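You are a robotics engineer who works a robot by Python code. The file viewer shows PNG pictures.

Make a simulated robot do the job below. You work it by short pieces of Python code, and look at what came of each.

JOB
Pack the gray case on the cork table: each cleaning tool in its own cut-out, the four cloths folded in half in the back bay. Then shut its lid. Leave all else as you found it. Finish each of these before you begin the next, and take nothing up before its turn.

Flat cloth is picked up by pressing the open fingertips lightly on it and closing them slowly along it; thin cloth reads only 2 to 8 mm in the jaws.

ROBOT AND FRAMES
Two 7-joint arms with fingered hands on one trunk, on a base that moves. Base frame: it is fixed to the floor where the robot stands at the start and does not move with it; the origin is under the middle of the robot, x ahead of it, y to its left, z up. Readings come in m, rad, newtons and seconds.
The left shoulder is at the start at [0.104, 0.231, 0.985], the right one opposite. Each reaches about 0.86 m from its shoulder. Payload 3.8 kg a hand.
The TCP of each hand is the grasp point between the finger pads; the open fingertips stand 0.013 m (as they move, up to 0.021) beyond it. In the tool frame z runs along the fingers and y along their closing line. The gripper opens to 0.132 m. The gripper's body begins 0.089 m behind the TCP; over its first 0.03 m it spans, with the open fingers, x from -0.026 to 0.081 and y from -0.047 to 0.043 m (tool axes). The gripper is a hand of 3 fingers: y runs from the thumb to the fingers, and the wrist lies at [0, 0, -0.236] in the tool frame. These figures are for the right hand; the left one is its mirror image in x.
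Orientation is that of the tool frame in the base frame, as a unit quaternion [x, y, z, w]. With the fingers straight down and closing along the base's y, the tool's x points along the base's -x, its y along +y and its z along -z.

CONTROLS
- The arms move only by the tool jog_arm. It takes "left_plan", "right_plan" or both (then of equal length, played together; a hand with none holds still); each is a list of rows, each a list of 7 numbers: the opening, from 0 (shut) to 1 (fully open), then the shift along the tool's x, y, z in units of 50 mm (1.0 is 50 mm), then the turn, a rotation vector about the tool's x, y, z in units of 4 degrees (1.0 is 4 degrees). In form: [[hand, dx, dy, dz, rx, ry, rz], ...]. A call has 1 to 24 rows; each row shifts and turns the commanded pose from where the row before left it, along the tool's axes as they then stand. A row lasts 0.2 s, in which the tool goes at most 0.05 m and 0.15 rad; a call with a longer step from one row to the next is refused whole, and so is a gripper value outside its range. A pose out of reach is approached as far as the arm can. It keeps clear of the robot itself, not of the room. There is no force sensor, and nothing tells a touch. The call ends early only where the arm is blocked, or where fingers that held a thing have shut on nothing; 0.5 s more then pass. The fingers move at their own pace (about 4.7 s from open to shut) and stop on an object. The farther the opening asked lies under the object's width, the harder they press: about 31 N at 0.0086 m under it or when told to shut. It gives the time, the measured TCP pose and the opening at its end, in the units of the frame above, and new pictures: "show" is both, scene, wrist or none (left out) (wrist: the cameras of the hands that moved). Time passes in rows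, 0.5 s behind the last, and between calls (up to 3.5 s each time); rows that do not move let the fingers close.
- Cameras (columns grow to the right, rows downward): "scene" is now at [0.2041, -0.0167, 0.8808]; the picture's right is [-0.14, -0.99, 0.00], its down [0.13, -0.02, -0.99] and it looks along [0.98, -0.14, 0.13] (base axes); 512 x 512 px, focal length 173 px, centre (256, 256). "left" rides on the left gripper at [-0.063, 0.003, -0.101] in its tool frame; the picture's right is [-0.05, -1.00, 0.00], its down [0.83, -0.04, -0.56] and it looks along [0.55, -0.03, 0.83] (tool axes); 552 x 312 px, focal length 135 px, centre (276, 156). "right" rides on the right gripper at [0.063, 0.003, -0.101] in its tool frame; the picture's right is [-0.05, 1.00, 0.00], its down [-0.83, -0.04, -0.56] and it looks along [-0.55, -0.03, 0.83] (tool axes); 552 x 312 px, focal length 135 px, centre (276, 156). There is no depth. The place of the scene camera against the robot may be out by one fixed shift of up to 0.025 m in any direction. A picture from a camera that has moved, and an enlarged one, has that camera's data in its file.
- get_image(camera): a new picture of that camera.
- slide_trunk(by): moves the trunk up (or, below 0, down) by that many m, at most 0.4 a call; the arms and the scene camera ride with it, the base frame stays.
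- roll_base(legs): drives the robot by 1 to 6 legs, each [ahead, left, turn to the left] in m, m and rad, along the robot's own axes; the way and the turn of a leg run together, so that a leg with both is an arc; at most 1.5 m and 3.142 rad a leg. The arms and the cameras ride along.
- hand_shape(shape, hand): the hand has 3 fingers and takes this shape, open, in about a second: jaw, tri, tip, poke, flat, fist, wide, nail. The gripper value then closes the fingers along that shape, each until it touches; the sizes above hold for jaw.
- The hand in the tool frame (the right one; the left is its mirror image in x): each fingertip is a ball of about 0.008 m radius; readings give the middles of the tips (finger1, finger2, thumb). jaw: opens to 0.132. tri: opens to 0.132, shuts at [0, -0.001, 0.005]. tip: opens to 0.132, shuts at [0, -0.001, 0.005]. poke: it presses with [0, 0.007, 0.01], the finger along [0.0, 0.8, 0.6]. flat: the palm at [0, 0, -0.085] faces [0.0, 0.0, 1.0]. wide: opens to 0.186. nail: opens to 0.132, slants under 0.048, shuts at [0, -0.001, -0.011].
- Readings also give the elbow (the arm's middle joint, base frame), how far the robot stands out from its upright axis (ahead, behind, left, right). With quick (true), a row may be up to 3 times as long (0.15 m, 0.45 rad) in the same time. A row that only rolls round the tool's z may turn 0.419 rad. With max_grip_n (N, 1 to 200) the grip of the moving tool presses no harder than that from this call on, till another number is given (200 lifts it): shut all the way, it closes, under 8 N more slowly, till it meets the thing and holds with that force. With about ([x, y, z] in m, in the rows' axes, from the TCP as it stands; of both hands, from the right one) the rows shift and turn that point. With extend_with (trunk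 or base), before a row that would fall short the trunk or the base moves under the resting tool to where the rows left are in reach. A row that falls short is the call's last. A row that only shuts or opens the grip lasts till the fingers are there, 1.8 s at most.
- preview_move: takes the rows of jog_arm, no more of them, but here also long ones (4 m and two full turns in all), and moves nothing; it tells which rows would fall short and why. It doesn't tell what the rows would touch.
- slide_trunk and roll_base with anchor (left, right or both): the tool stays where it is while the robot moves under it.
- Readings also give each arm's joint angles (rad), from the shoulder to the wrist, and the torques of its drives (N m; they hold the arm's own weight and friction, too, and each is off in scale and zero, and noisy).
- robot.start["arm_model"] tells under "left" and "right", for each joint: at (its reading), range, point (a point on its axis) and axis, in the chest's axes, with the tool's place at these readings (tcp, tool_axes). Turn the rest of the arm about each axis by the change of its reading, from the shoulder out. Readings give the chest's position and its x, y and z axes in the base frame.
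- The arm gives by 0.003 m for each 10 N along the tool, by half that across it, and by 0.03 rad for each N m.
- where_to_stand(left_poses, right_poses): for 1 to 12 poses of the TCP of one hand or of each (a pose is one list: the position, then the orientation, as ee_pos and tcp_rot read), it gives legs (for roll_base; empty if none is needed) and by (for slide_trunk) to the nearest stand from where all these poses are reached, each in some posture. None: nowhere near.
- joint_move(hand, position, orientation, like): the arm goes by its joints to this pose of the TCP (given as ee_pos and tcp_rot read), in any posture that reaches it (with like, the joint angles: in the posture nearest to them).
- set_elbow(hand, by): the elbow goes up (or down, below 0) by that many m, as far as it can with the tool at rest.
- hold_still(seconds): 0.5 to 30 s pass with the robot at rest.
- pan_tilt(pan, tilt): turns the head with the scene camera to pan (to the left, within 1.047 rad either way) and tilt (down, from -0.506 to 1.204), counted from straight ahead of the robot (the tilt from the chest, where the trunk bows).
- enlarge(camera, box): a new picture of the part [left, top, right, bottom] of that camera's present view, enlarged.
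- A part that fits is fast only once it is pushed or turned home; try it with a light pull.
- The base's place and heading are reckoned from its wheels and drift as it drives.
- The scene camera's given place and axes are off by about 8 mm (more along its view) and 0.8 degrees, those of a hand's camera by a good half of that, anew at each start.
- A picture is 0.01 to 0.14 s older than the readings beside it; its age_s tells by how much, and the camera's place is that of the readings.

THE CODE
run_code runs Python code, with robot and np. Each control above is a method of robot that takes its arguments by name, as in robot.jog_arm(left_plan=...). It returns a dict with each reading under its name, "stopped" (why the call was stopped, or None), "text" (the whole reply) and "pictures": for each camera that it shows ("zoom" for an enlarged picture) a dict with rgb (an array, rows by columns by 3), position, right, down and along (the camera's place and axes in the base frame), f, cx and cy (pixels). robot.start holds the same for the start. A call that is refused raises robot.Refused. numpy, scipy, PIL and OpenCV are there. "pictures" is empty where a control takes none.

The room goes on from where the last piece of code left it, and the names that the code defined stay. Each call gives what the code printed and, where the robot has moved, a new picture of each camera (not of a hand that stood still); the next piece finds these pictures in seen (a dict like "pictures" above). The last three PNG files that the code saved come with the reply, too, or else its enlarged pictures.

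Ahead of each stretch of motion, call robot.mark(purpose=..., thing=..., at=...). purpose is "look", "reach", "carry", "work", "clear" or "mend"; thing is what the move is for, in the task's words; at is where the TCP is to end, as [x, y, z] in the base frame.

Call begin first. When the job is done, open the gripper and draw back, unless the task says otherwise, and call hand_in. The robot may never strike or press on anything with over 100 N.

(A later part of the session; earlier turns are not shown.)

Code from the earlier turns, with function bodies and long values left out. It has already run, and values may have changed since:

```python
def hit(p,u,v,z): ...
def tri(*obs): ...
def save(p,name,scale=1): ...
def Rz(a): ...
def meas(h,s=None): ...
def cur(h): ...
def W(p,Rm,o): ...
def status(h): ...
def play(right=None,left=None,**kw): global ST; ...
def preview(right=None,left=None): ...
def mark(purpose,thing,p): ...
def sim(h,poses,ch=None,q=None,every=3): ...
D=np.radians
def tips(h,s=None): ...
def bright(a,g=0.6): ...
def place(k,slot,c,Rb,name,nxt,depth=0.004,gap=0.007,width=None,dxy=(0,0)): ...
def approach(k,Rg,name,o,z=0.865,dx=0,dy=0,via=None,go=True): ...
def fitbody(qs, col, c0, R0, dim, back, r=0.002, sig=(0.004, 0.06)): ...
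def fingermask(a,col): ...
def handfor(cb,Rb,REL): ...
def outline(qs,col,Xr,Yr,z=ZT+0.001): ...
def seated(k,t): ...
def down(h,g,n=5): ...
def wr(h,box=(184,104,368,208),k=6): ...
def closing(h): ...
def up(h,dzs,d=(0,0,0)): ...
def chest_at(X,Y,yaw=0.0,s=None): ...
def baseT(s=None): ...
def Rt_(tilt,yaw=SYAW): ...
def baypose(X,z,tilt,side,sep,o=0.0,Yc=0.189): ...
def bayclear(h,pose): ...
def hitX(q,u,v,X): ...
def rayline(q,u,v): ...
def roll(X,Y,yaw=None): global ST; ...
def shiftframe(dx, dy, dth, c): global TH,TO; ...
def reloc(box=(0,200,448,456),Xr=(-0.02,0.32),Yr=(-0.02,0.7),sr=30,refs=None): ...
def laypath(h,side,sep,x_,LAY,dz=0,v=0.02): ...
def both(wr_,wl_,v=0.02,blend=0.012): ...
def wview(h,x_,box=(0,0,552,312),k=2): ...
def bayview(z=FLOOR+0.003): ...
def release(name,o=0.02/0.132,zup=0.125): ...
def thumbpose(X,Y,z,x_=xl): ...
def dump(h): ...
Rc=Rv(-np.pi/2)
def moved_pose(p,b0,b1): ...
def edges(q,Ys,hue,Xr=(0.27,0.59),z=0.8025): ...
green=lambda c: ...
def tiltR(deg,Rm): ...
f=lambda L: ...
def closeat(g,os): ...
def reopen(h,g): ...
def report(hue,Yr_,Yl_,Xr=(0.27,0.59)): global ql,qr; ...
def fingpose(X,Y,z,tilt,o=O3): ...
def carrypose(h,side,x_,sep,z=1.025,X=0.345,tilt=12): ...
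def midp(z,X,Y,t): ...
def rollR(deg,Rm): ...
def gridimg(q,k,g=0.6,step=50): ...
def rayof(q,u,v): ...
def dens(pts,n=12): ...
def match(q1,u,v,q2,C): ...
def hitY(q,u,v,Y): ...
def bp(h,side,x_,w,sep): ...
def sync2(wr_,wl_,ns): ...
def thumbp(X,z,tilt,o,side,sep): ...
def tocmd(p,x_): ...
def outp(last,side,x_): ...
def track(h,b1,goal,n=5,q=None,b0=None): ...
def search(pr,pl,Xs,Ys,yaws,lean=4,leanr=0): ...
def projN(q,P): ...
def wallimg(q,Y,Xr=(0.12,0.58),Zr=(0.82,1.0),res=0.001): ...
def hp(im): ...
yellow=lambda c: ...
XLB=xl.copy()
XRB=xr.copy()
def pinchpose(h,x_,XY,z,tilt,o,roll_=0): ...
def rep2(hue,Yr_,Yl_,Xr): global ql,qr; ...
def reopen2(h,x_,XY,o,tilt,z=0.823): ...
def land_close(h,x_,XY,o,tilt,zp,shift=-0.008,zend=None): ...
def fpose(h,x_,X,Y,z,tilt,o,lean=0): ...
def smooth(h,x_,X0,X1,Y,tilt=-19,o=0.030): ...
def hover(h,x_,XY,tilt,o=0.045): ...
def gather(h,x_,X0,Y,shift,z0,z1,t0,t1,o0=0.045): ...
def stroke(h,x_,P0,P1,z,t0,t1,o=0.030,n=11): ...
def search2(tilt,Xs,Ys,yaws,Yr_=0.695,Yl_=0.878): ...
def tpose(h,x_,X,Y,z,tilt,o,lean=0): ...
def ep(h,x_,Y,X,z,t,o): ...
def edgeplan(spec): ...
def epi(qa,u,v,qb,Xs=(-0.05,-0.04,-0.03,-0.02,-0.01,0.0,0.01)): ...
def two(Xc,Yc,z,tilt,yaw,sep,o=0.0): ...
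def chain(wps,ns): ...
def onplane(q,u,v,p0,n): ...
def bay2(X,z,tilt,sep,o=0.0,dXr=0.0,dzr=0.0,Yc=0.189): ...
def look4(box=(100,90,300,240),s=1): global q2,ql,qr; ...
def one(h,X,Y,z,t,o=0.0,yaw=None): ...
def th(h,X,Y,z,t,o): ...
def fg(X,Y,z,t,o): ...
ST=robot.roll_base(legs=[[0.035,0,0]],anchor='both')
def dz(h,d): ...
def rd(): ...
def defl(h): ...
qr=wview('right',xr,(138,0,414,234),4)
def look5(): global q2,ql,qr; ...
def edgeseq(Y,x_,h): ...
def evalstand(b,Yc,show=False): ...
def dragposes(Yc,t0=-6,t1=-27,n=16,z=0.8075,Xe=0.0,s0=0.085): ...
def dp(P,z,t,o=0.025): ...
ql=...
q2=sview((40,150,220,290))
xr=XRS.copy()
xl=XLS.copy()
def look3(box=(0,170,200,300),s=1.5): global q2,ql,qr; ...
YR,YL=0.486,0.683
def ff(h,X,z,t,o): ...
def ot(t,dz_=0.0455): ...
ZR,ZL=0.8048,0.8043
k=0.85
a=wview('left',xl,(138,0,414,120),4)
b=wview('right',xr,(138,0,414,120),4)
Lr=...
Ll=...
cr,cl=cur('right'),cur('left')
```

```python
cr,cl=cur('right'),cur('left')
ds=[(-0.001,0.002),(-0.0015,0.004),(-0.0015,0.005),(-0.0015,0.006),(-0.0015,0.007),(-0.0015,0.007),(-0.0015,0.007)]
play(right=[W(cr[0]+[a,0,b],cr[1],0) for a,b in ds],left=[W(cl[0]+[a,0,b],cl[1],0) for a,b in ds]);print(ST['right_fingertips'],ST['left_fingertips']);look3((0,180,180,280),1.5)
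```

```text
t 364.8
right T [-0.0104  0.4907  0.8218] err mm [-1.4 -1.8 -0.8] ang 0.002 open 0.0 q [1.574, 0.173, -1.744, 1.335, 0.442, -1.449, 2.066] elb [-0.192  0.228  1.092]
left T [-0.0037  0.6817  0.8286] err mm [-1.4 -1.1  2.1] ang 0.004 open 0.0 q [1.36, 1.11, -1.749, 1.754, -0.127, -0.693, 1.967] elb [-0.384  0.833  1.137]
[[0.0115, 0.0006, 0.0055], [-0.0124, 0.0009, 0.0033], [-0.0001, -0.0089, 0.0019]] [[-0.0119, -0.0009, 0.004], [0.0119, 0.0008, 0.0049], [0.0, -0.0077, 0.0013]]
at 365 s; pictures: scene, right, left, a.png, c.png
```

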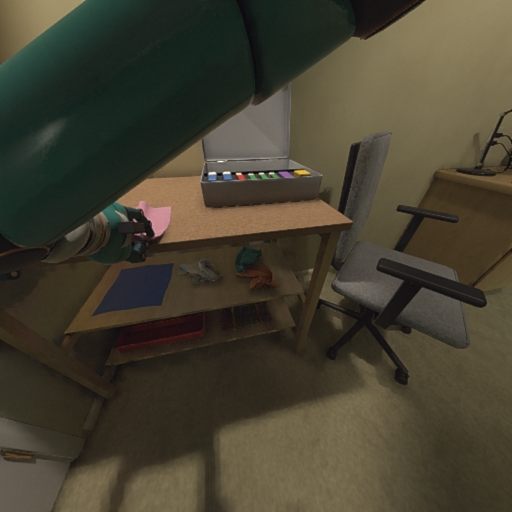

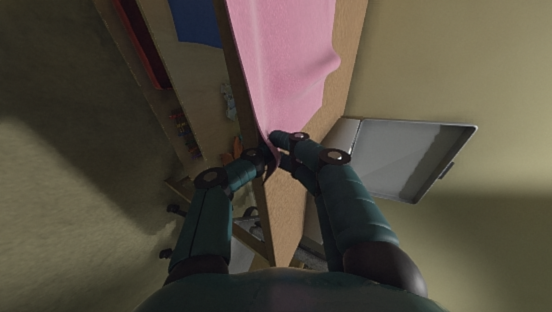

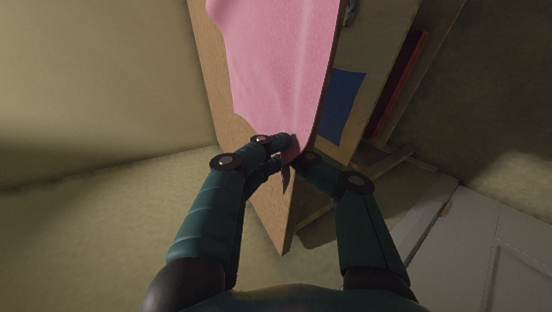

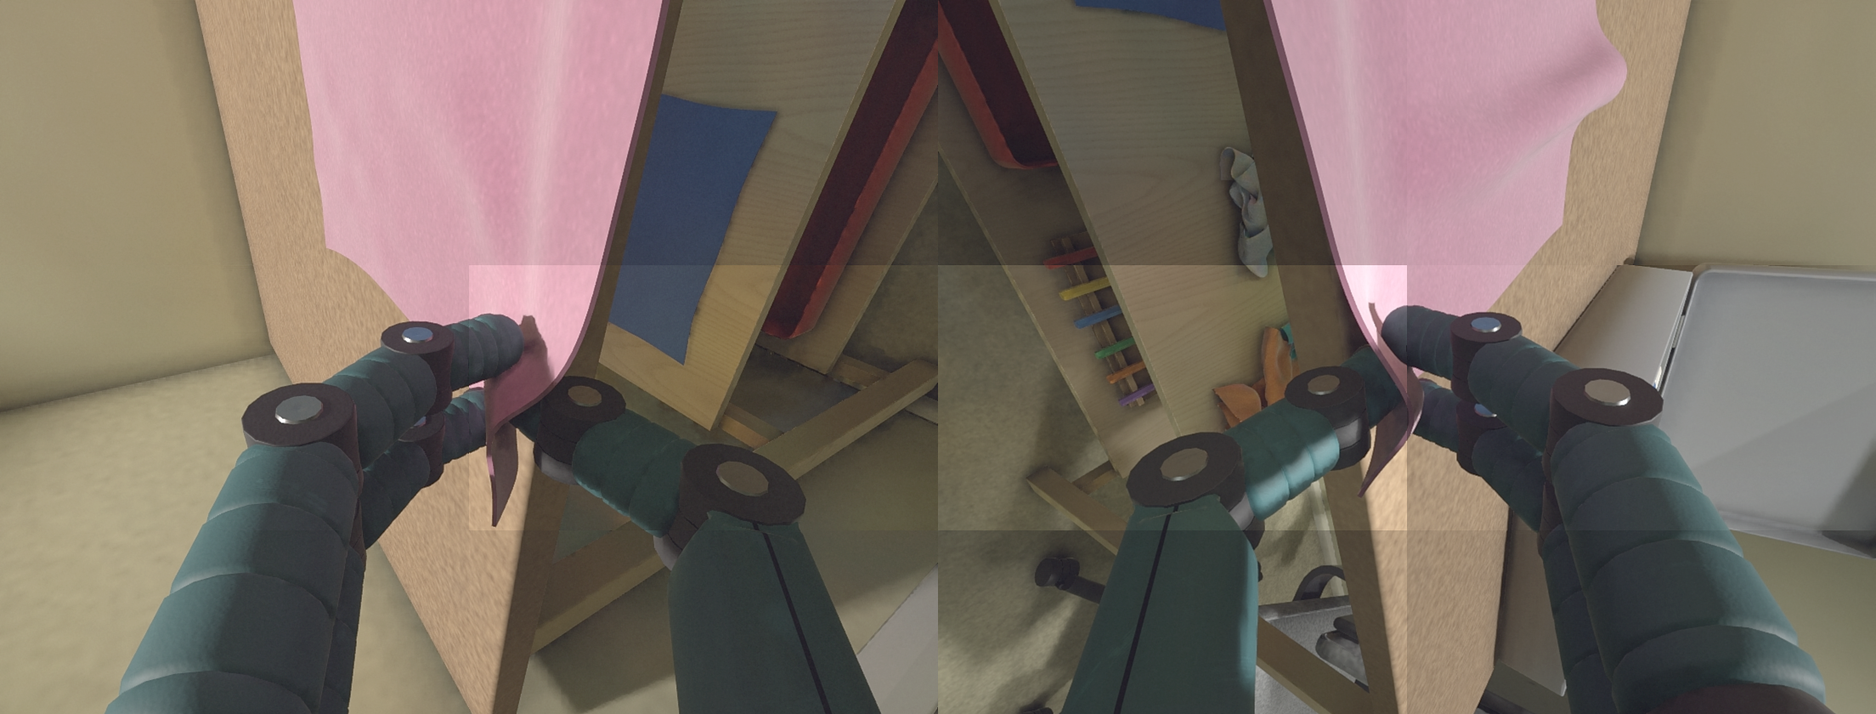

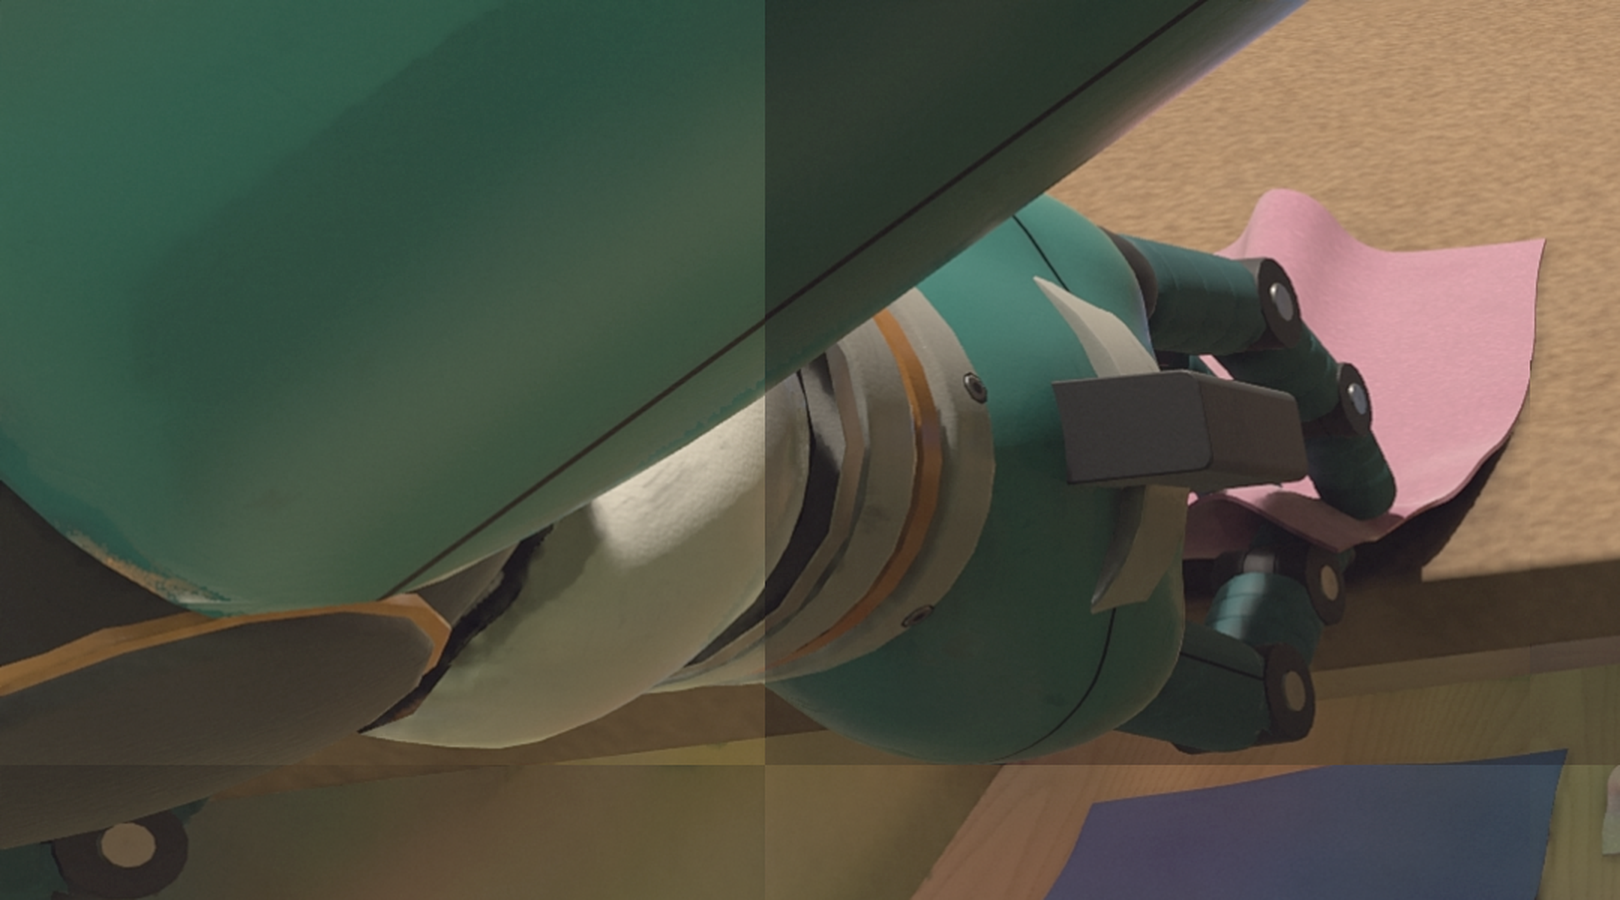

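```python
def two(Xc,Yc,z,tilt,yaw,sep,o=0.0):
    Rm=Rz(D(yaw))@tiltR(tilt,Rc);d=Rz(D(yaw))@np.array([0,sep/2,0]);c=np.array([Xc,Yc,z])
    return tocmd(W(c-d+np.array([0.001,0.001,0.0]),Rm,o),xr),tocmd(W(c+d+[0.001,0,-0.002],Rm,o),xl)
print(meas('right')[0]+xr[:3],meas('left')[0]+xl[:3])
SEP=0.196
wps=[two(-0.004,0.584,0.84,56,0,SEP),two(0.006,0.583,0.88,49,0.5,SEP),two(0.025,0.58,0.98,34,2,SEP),two(0.032,0.56,1.07,25,4,SEP),two(0.028,0.47,1.125,20,7,SEP),two(0.016,0.329,1.13,18,10,SEP)]
pr,pl=chain(wps,[1,2,4,4,4,5])
sim('right',pr,every=4);sim('left',pl,every=4);r=preview(right=pr,left=pl)
if 'every row is in reach' in r['text']:
    mark('carry','pink cloth',[0.025,0.58,0.98])
    play(right=pr[:7],left=pl[:7]);rest=(pr[7:],pl[7:]);print(ST['right_fingertips'],ST['left_fingertips']);look3((0,60,220,280),0.8)
```

```text
[-0.0073  0.4862  0.8254] [-0.0068  0.6819  0.8268]
0 [-0.006  0.491  0.836] e 0.0000 [ 1.59  0.2  -1.7   1.36  0.48 -1.45  2.02] elb [-0.19  0.22  1.1 ] wr [-0.2   0.49  0.97]
4 [0.015 0.489 0.926] e 0.0000 [ 1.73  0.36 -1.48  1.38  0.86 -1.4   1.69] elb [-0.17  0.19  1.17] wr [-0.14  0.49  1.11]
8 [0.031 0.478 1.021] e 0.0000 [ 1.88  0.43 -1.34  1.23  1.22 -1.45  1.36] elb [-0.17  0.19  1.23] wr [-0.08  0.47  1.23]
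12 [0.037 0.423 1.094] e 0.0000 [ 1.97  0.59 -1.29  1.22  1.45 -1.54  1.15] elb [-0.17  0.14  1.27] wr [-0.05  0.41  1.31]
16 [0.035 0.322 1.123] e 0.0000 [ 1.98  0.89 -1.31  1.41  1.6  -1.56  1.01] elb [-0.18  0.05  1.29] wr [-0.04  0.31  1.35]
19 [0.031 0.238 1.126] e 0.0000 [ 1.96  1.12 -1.33  1.55  1.67 -1.54  0.89] elb [-0.2  -0.02  1.3 ] wr [-0.04  0.23  1.35]
0 [0.    0.682 0.84 ] e 0.0000 [ 1.41  1.12 -1.76  1.76 -0.01 -0.67  1.89] elb [-0.38  0.83  1.15] wr [-0.2   0.68  0.97]
4 [0.017 0.679 0.93 ] e 0.0000 [ 1.86  1.14 -1.96  1.73  0.92 -0.58  1.32] elb [-0.36  0.81  1.26] wr [-0.14  0.67  1.1 ]
8 [0.027 0.668 1.025] e 0.0000 [ 2.02  1.1  -1.84  1.53  1.6  -0.88  0.77] elb [-0.35  0.78  1.3 ] wr [-0.09  0.66  1.23]
12 [0.025 0.612 1.097] e 0.0000 [ 2.1   0.96 -1.69  1.37  1.75 -1.2   0.74] elb [-0.33  0.74  1.32] wr [-0.07  0.6   1.31]
16 [0.013 0.51  1.127] e 0.0000 [ 2.17  0.76 -1.61  1.28  1.79 -1.36  0.92] elb [-0.3   0.68  1.33] wr [-0.07  0.5   1.35]
19 [0.003 0.425 1.13 ] e 0.0000 [ 2.21  0.57 -1.57  1.19  1.8  -1.42  1.06] elb [-0.28  0.62  1.34] wr [-0.07  0.41  1.35]
every row is in reach
left fingertips at the last pose, as now bent (base frame): [[0.569, -0.064, 1.128], [0.564, -0.04, 1.129], [0.558, -0.055, 1.127]]
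right fingertips at the last pose, as now bent (base frame): [[0.615, -0.224, 1.122], [0.622, -0.246, 1.123], [0.609, -0.238, 1.121]]
t 366.9
right T [0.0249 0.4871 0.9763] err mm [-1.4 -0.5 -0.1] ang 0.004 open 0.0 q [1.822, 0.398, -1.405, 1.295, 1.091, -1.405, 1.506] elb [-0.166  0.191  1.202]
left T [0.0237 0.6768 0.9819] err mm [-1.9 -0.9  2.1] ang 0.004 open 0.0 q [2.087, 1.087, -2.096, 1.623, 1.466, -0.611, 0.941] elb [-0.357  0.781  1.308]
[[0.0117, -0.0011, 0.0044], [-0.0122, -0.0002, 0.0047], [0.0002, -0.0069, 0.002]] [[-0.0119, -0.0009, 0.004], [0.0119, 0.0008, 0.0049], [0.0, -0.0077, 0.0013]]
at 367 s; pictures: scene, right, left, a.png, c.png
```

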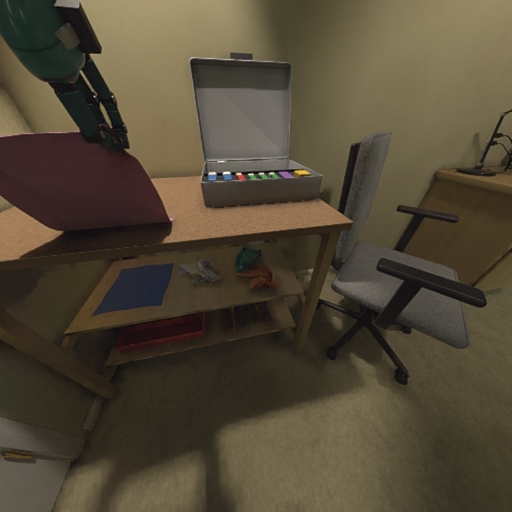

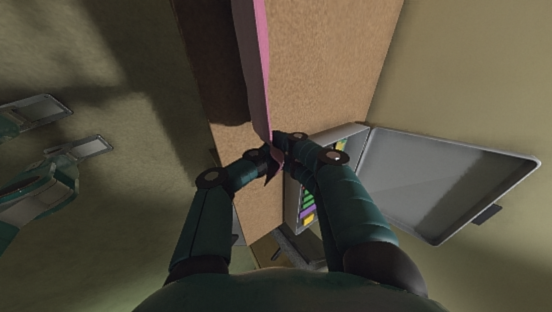

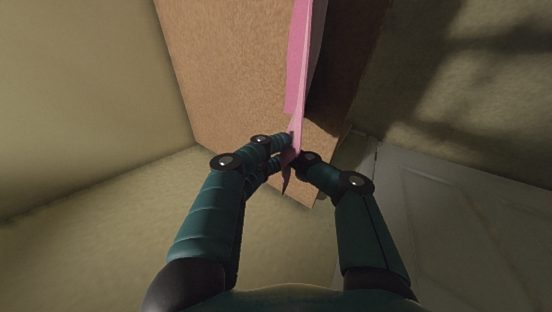

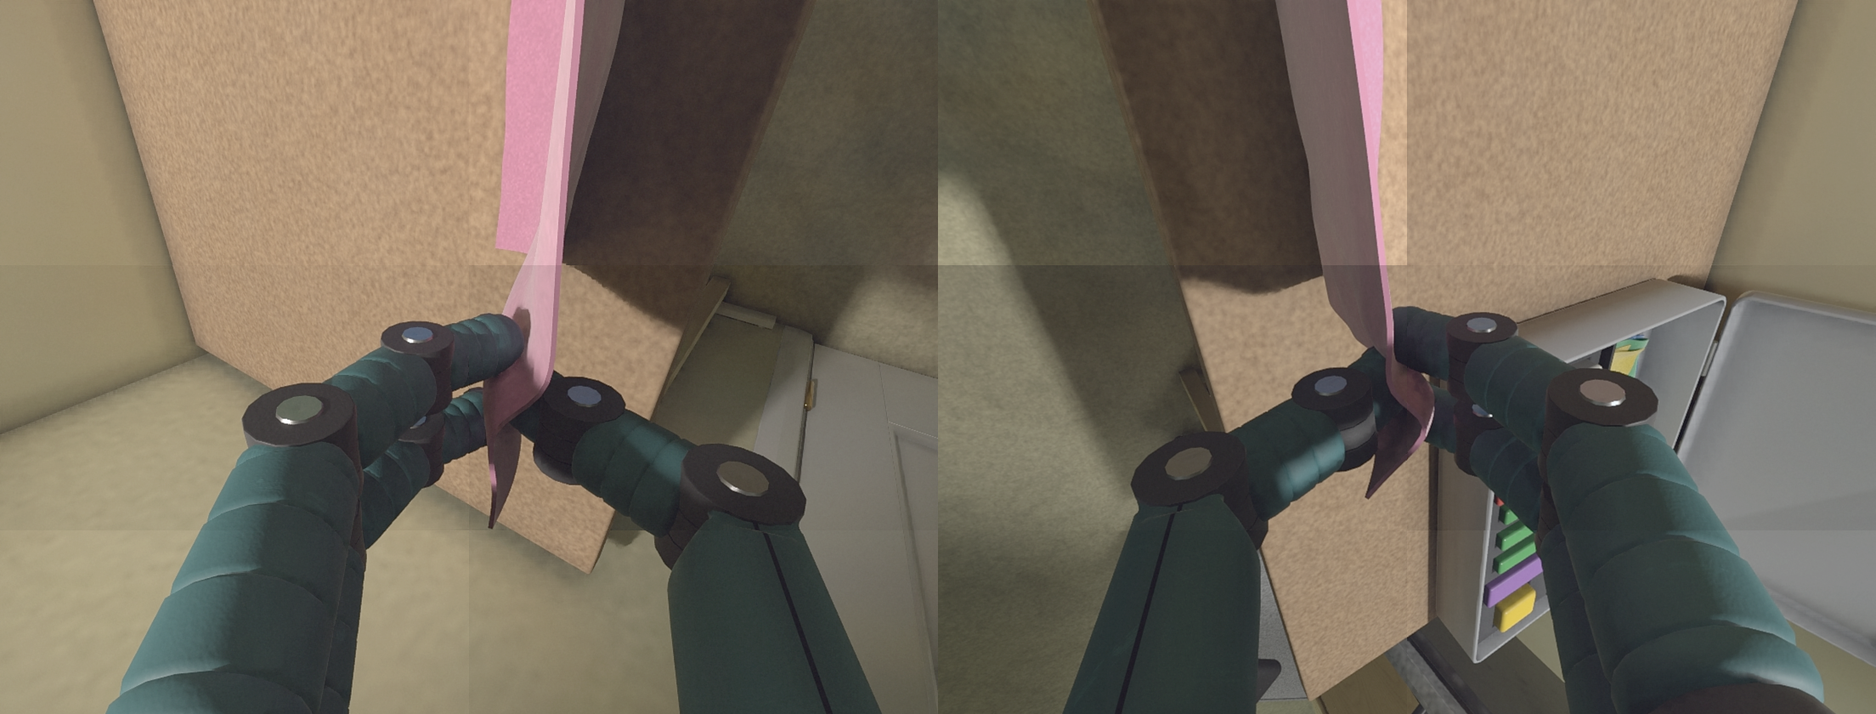

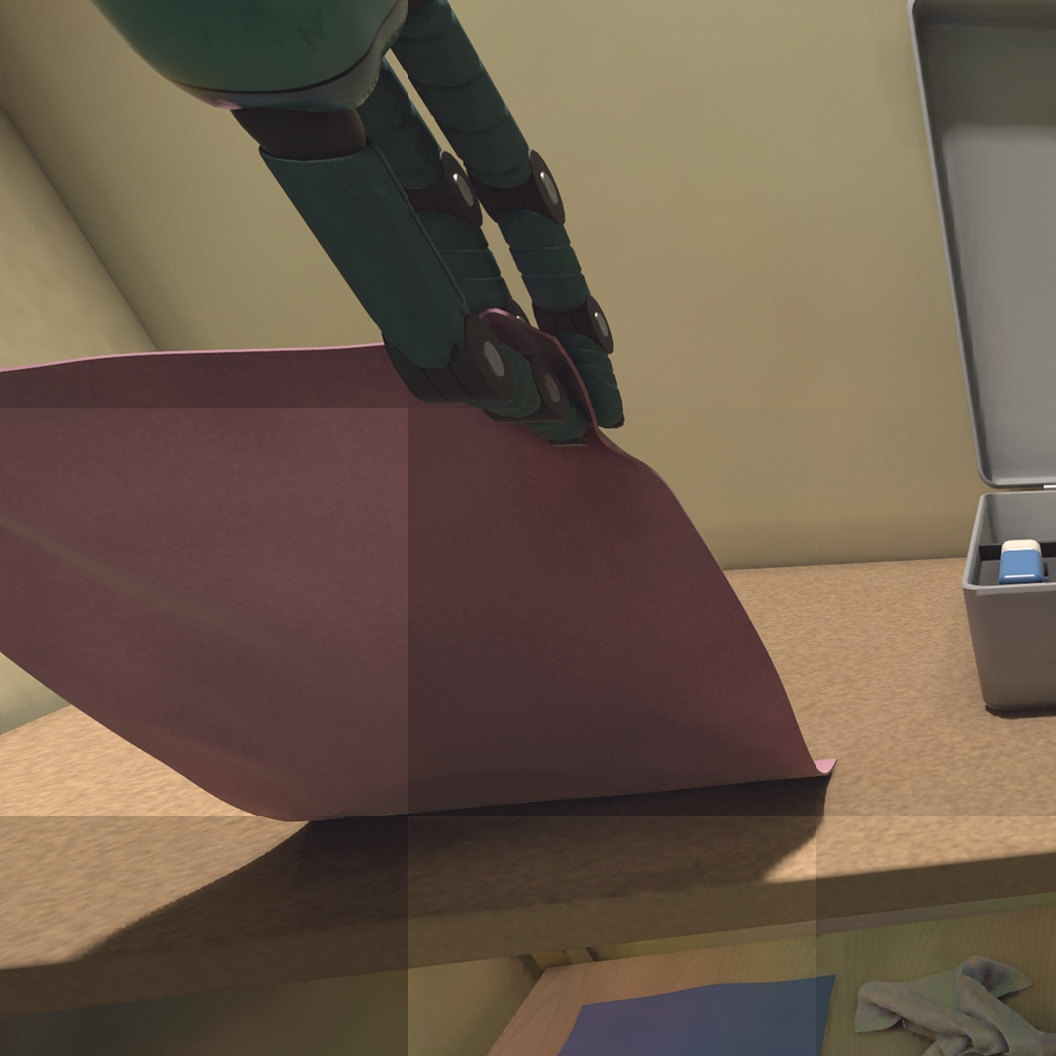

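```python
SEP=0.191
wps=[two(0.032,0.56,1.07,25,4,SEP),two(0.028,0.47,1.125,20,7,SEP),two(0.016,0.329,1.13,18,10,SEP)]
pr,pl=chain(wps,[4,4,6])
mark('carry','pink cloth',[0.39,0.189,1.13])
ok=play(right=pr,left=pl);print(ST['right_fingertips'],ST['left_fingertips'])
if ok:
    roll(-0.18,0.30,0.0)
    q=reloc()
    xr=XRB.copy();xl=XLB.copy();status('right');status('left');print(ST['right_fingertips'],ST['left_fingertips'])
look4((60,0,320,260),0.7)
```

```text
t 371.2
right T [0.0295 0.2395 1.1269] err mm [-0.9 -1.   0.5] ang 0.004 open 0.0 q [1.808, 1.068, -1.096, 1.539, 1.553, -1.672, 0.899] elb [-0.189 -0.015  1.265]
left T [0.0007 0.422  1.1315] err mm [-2.8 -0.9  1.7] ang 0.006 open 0.0 q [2.374, 0.539, -1.862, 1.196, 2.054, -1.251, 1.002] elb [-0.304  0.598  1.375]
[[0.0117, -0.0011, 0.0044], [-0.0122, -0.0002, 0.0047], [0.0002, -0.0069, 0.002]] [[-0.0119, -0.0009, 0.004], [0.0119, 0.0008, 0.0049], [0.0, -0.0077, 0.0013]]
t 374.6 None base [-0.1815  0.3037 -0.0041] [0.61, 0.28, 0.3, 0.48]
reloc n 332 inl 279 med 0.52 [ 2.1 -3.8 -0.2  0.2 -0.4 -2.2]
reloc n 318 inl 290 med 0.42 [-0.  -0.  -0.2  0.3 -0.3  0.1]
base [-0.1793  0.3003 -0.0063]
right T [0.3806 0.0941 1.127 ] err mm [-1.1 -0.8  0.5] ang 0.004 open 0.0 q [1.808, 1.068, -1.096, 1.538, 1.553, -1.67, 0.897] elb [ 0.117 -0.113  1.264]
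left T [0.3871 0.2789 1.1319] err mm [-2.9 -0.4  1.7] ang 0.006 open 0.0 q [2.374, 0.539, -1.862, 1.196, 2.054, -1.251, 1.002] elb [0.122 0.511 1.375]
[[0.0117, -0.0011, 0.0044], [-0.0122, -0.0007, 0.0031], [0.0001, -0.0058, 0.0019]] [[-0.0119, -0.0009, 0.004], [0.0119, 0.0008, 0.0049], [0.0, -0.0077, 0.0013]]
at 377 s; pictures: scene, right, left, c.png, a.png
```

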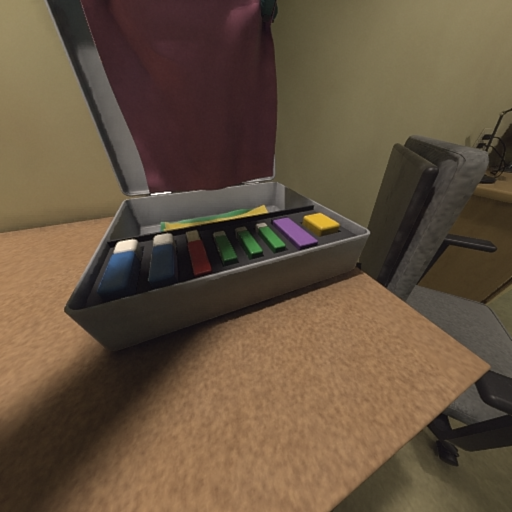

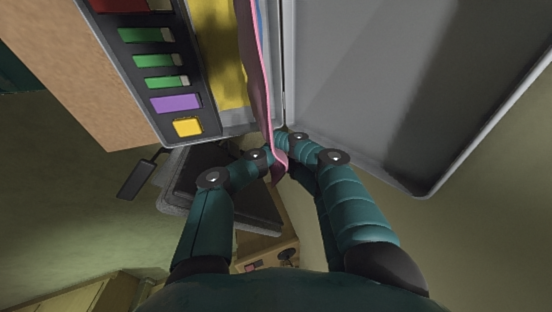

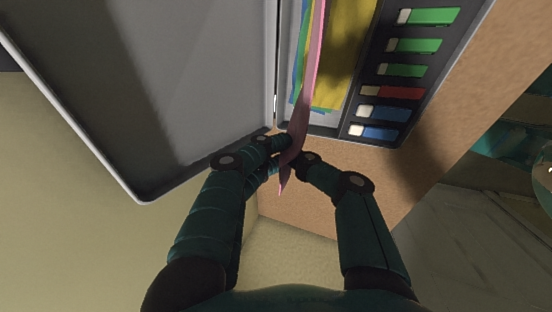

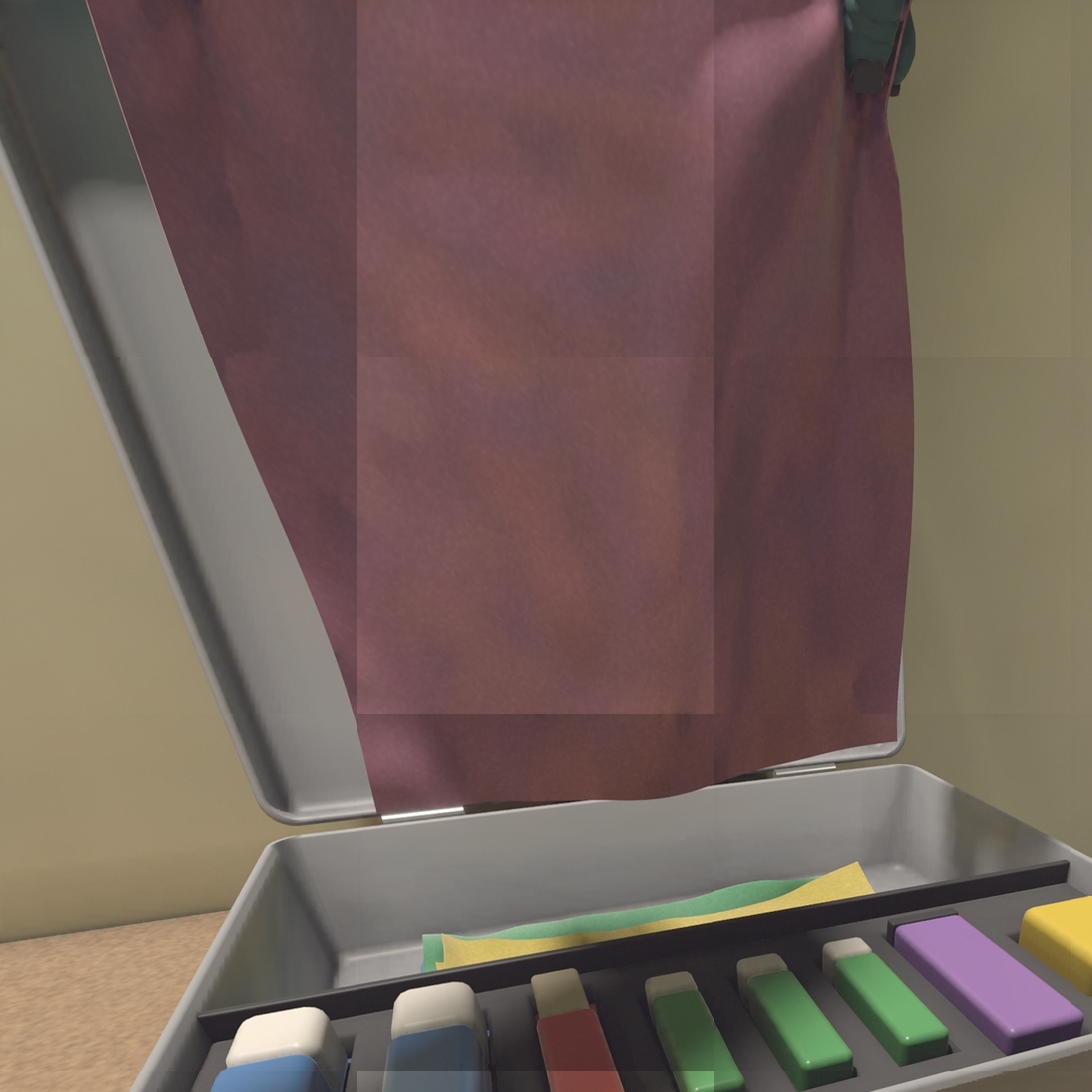

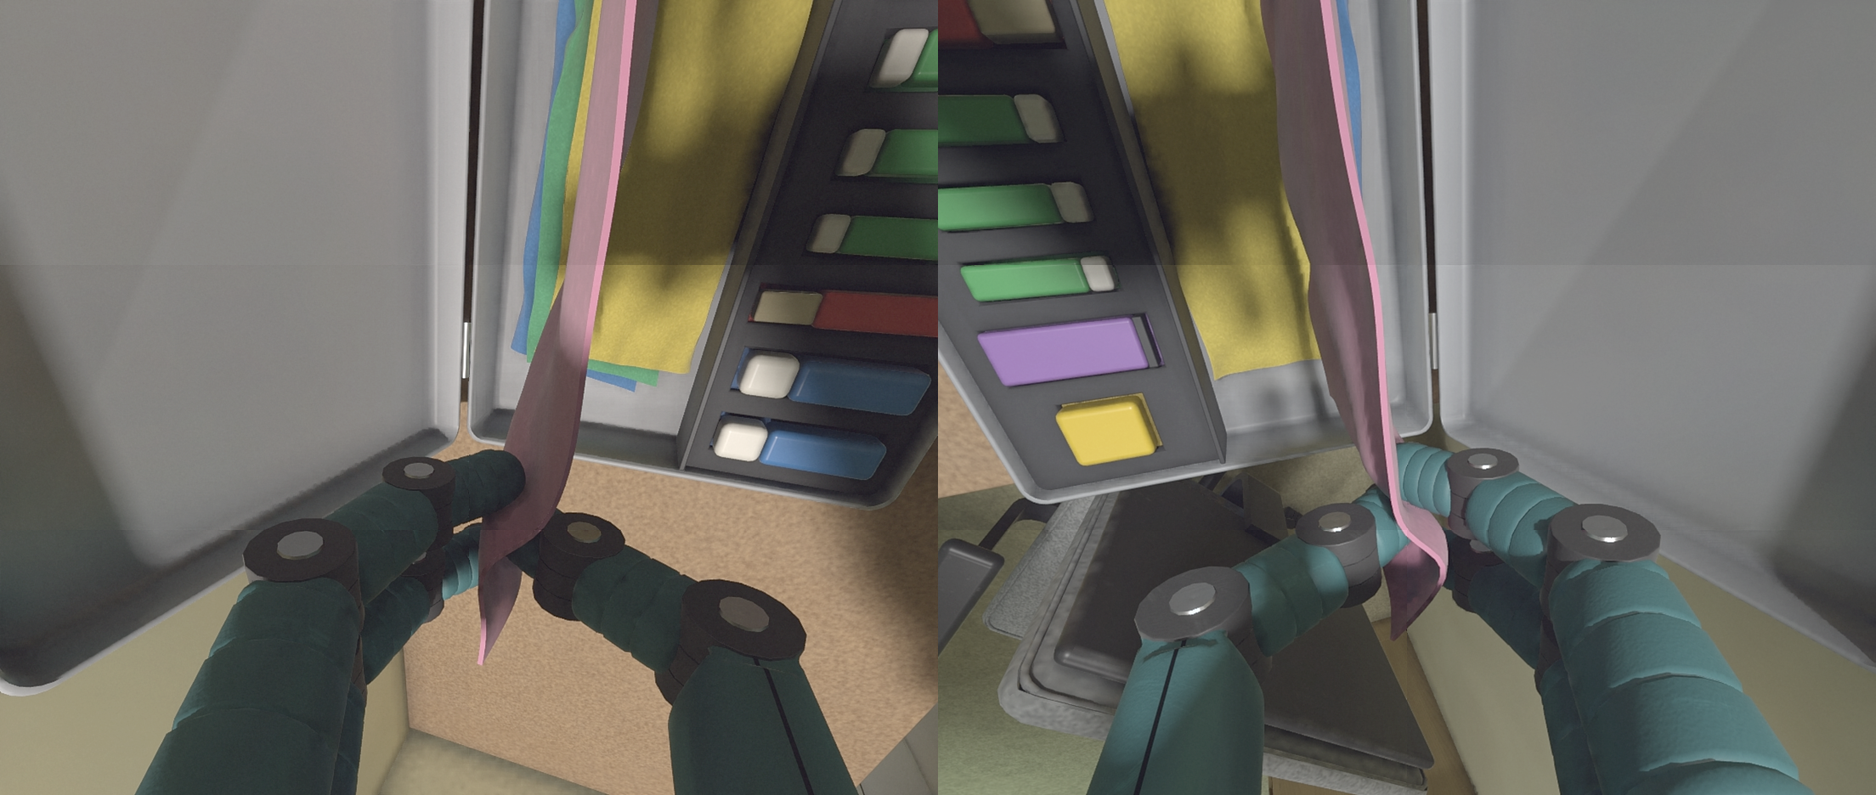

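```python
print([hitX(q2,u/0.7,v/0.7,0.387).round(3) for u,v in ((377,815),(520,802),(650,799),(780,767),(896,741))])
k=0.85
print([hit(qr,(u-938)/k,v/k,0.90).round(3) for u,v in ((1262,5),(1280,200),(1311,300),(1325,372))],[hit(ql,u/k,v/k,0.90).round(3) for u,v in ((657,5),(637,110))])
def bay2(X,z,tilt,sep,o=0.0,dXr=0.0,dzr=0.0,Yc=0.186):
    r=baypose(X+dXr+0.001,z+dzr,tilt,-1,sep,o,Yc);l=baypose(X+0.002,z-0.0017,tilt,1,sep,o,Yc)
    return tocmd(r,xr),tocmd(l,xl)
wps=[bay2(0.398,1.12,18,SEP),bay2(0.424,1.095,18,SEP),bay2(0.442,1.072,18,SEP)]
pr,pl=chain(wps,[1,2,3])
print(bayclear('left',baypose(0.45,1.06,18,1,SEP)))
mark('carry','pink cloth',[0.442,0.186,1.07])
play(right=pr,left=pl);print(ST['right_fingertips'],ST['left_fingertips']);look4()
```

```text
[array([0.387, 0.306, 0.906]), array([0.387, 0.249, 0.904]), array([0.387, 0.191, 0.898]), array([0.387, 0.125, 0.906]), array([0.387, 0.061, 0.912])]
[array([0.393, 0.246, 0.9  ]), array([0.383, 0.17 , 0.9  ]), array([0.39 , 0.117, 0.9  ]), array([0.391, 0.072, 0.9  ])] [array([0.379, 0.127, 0.9  ]), array([0.379, 0.164, 0.9  ])]
{'foam': 0.207, 'back': 0.166, 'left': 0.186, 'right': 0.311, 'floor': 0.236, 'lid': 0.037}
t 379.0
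right T [0.438  0.0938 1.0678] err mm [-1.2 -0.4 -0.6] ang 0.008 open 0.0 q [1.731, 0.946, -1.138, 1.33, 1.45, -1.555, 0.782] elb [ 0.139 -0.088  1.233]
left T [0.446  0.2785 1.0736] err mm [-2.  -0.3  1.4] ang 0.008 open 0.0 q [2.208, 0.405, -1.859, 0.916, 2.0, -1.229, 0.867] elb [0.15  0.48  1.316]
[[0.0117, -0.0011, 0.0044], [-0.0122, -0.0007, 0.0031], [0.0001, -0.0058, 0.0019]] [[-0.0119, -0.0009, 0.004], [0.0119, 0.0008, 0.0049], [0.0, -0.0077, 0.0013]]
at 380 s; pictures: scene, right, left, c.png, a.png
```

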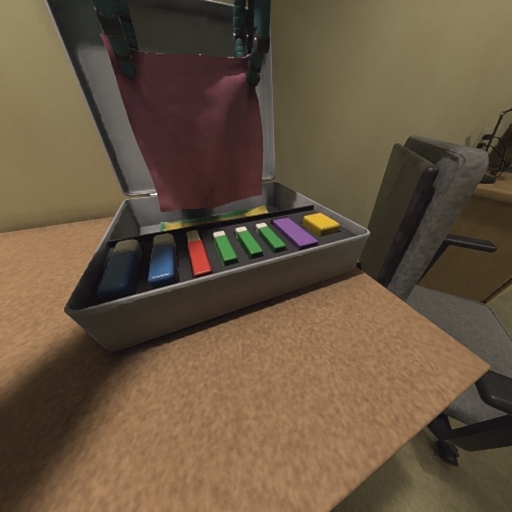

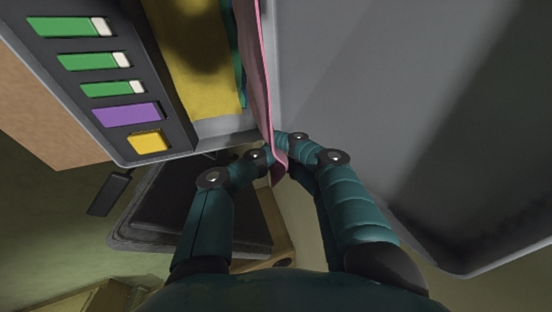

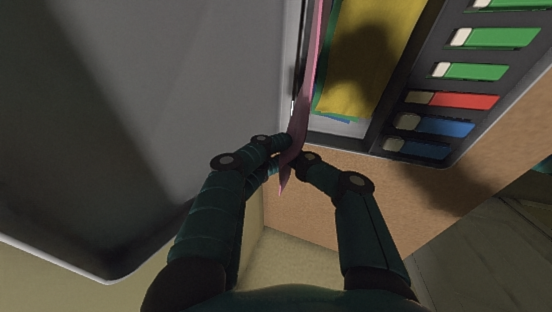

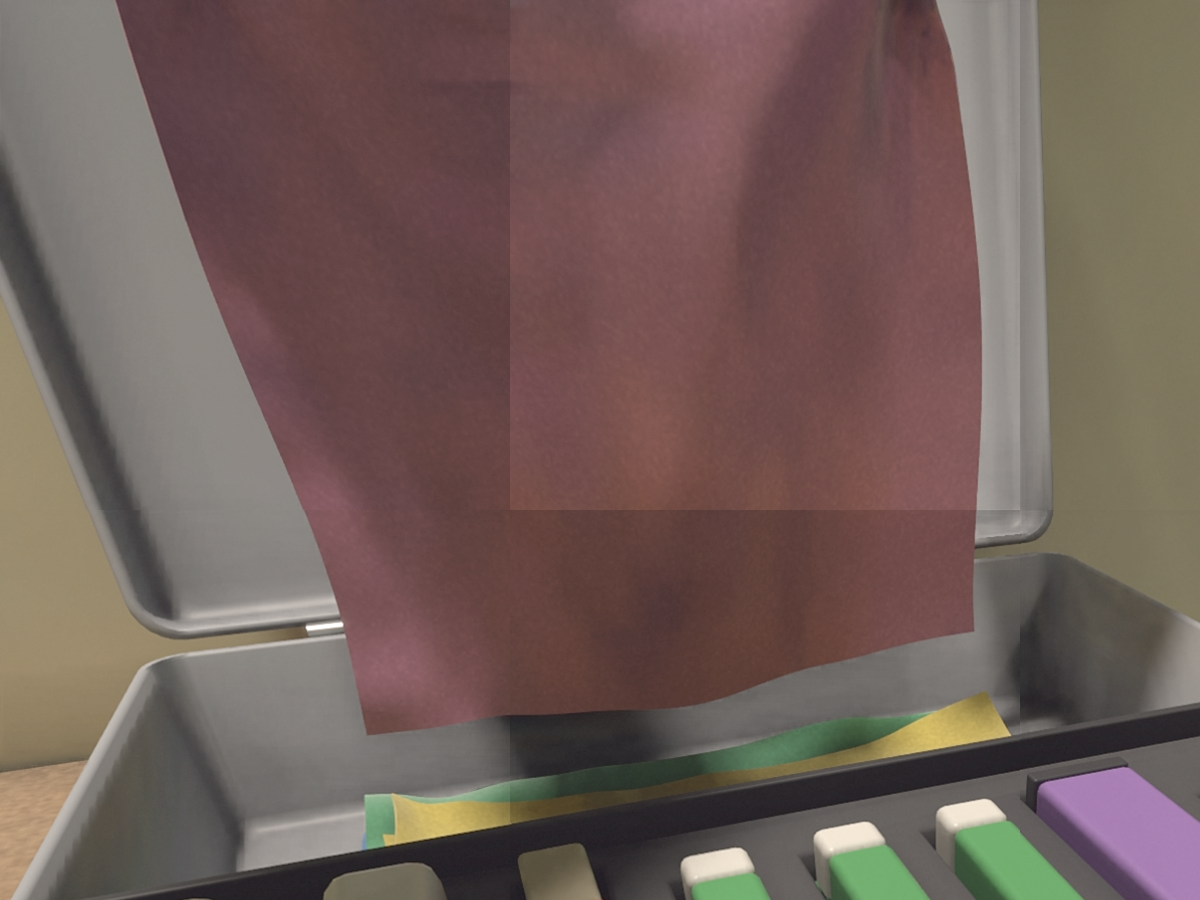

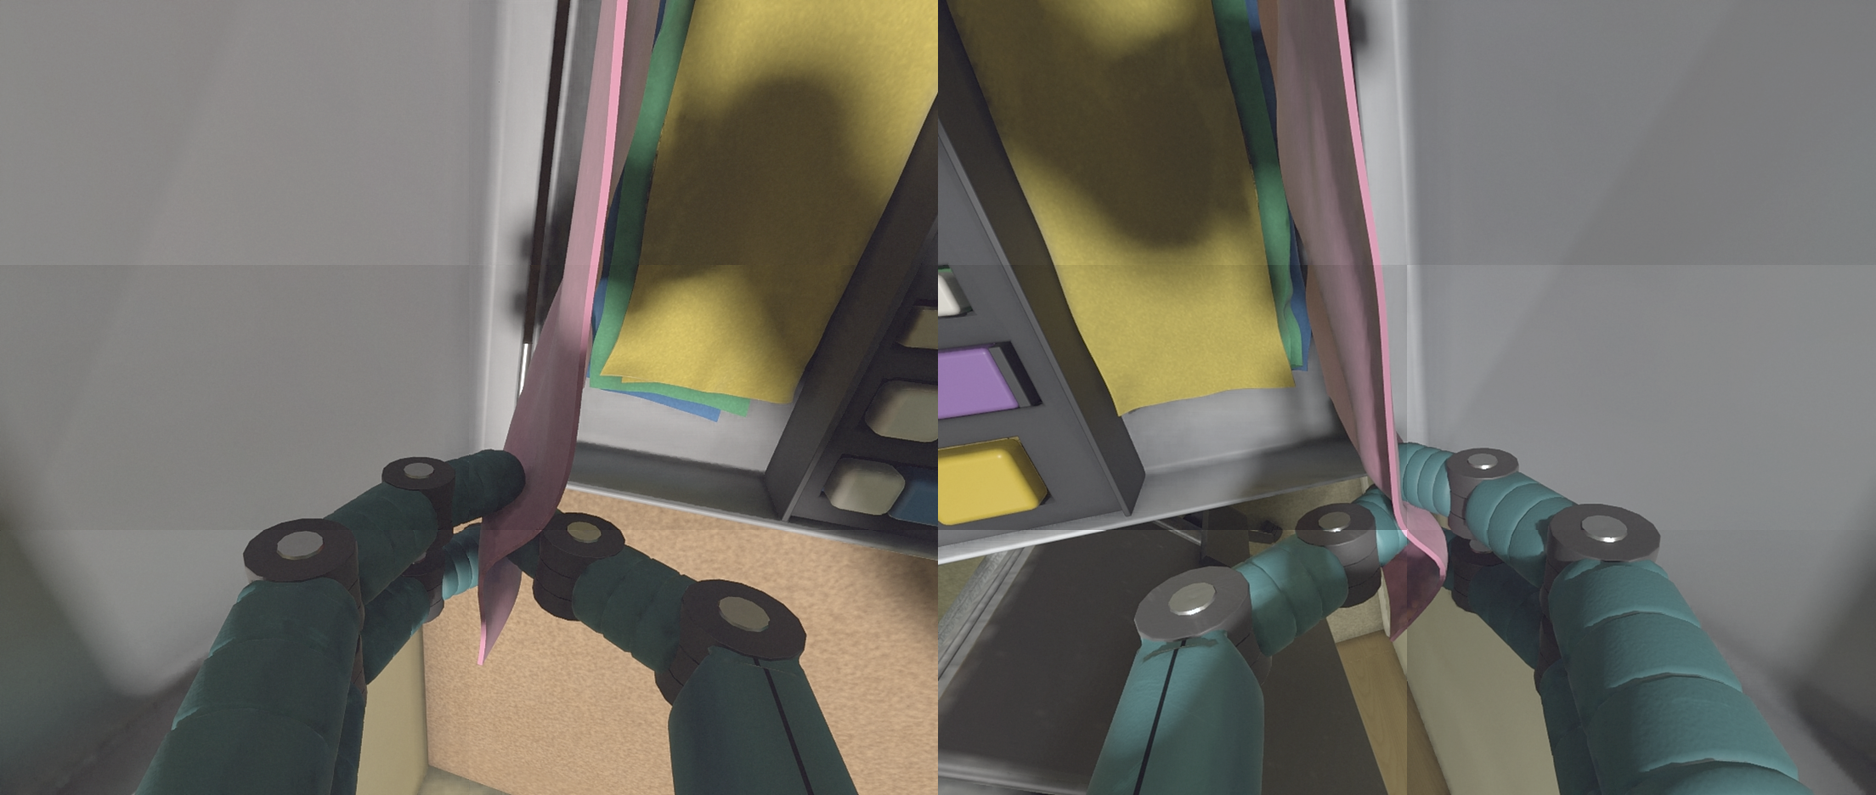

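```python
wps=[bay2(0.447,1.057,18,SEP),bay2(0.442,1.045,18,SEP),bay2(0.426,1.033,18,SEP),bay2(0.403,1.012,18,SEP),bay2(0.378,0.988,17,SEP),bay2(0.355,0.964,16,SEP),bay2(0.336,0.944,15,SEP)]
pr,pl=chain(wps,[2,1,2,2,2,2,2])
mark('work','pink cloth',[0.336,0.186,0.944])
play(right=pr,left=pl);look5()
```

```text
t 383.2
right T [0.3323 0.0936 0.9405] err mm [-0.9 -0.6  0.1] ang 0.003 open 0.0 q [1.473, 1.115, -1.187, 1.854, 1.353, -1.412, 1.1] elb [ 0.103 -0.151  1.182]
left T [0.34   0.2792 0.9458] err mm [-2.   0.5  1.6] ang 0.007 open 0.0 q [2.217, 0.48, -2.021, 1.522, 1.841, -0.913, 1.351] elb [0.151 0.506 1.321]
at 383 s; pictures: scene, right, left, a.png, b.png, c.png
```

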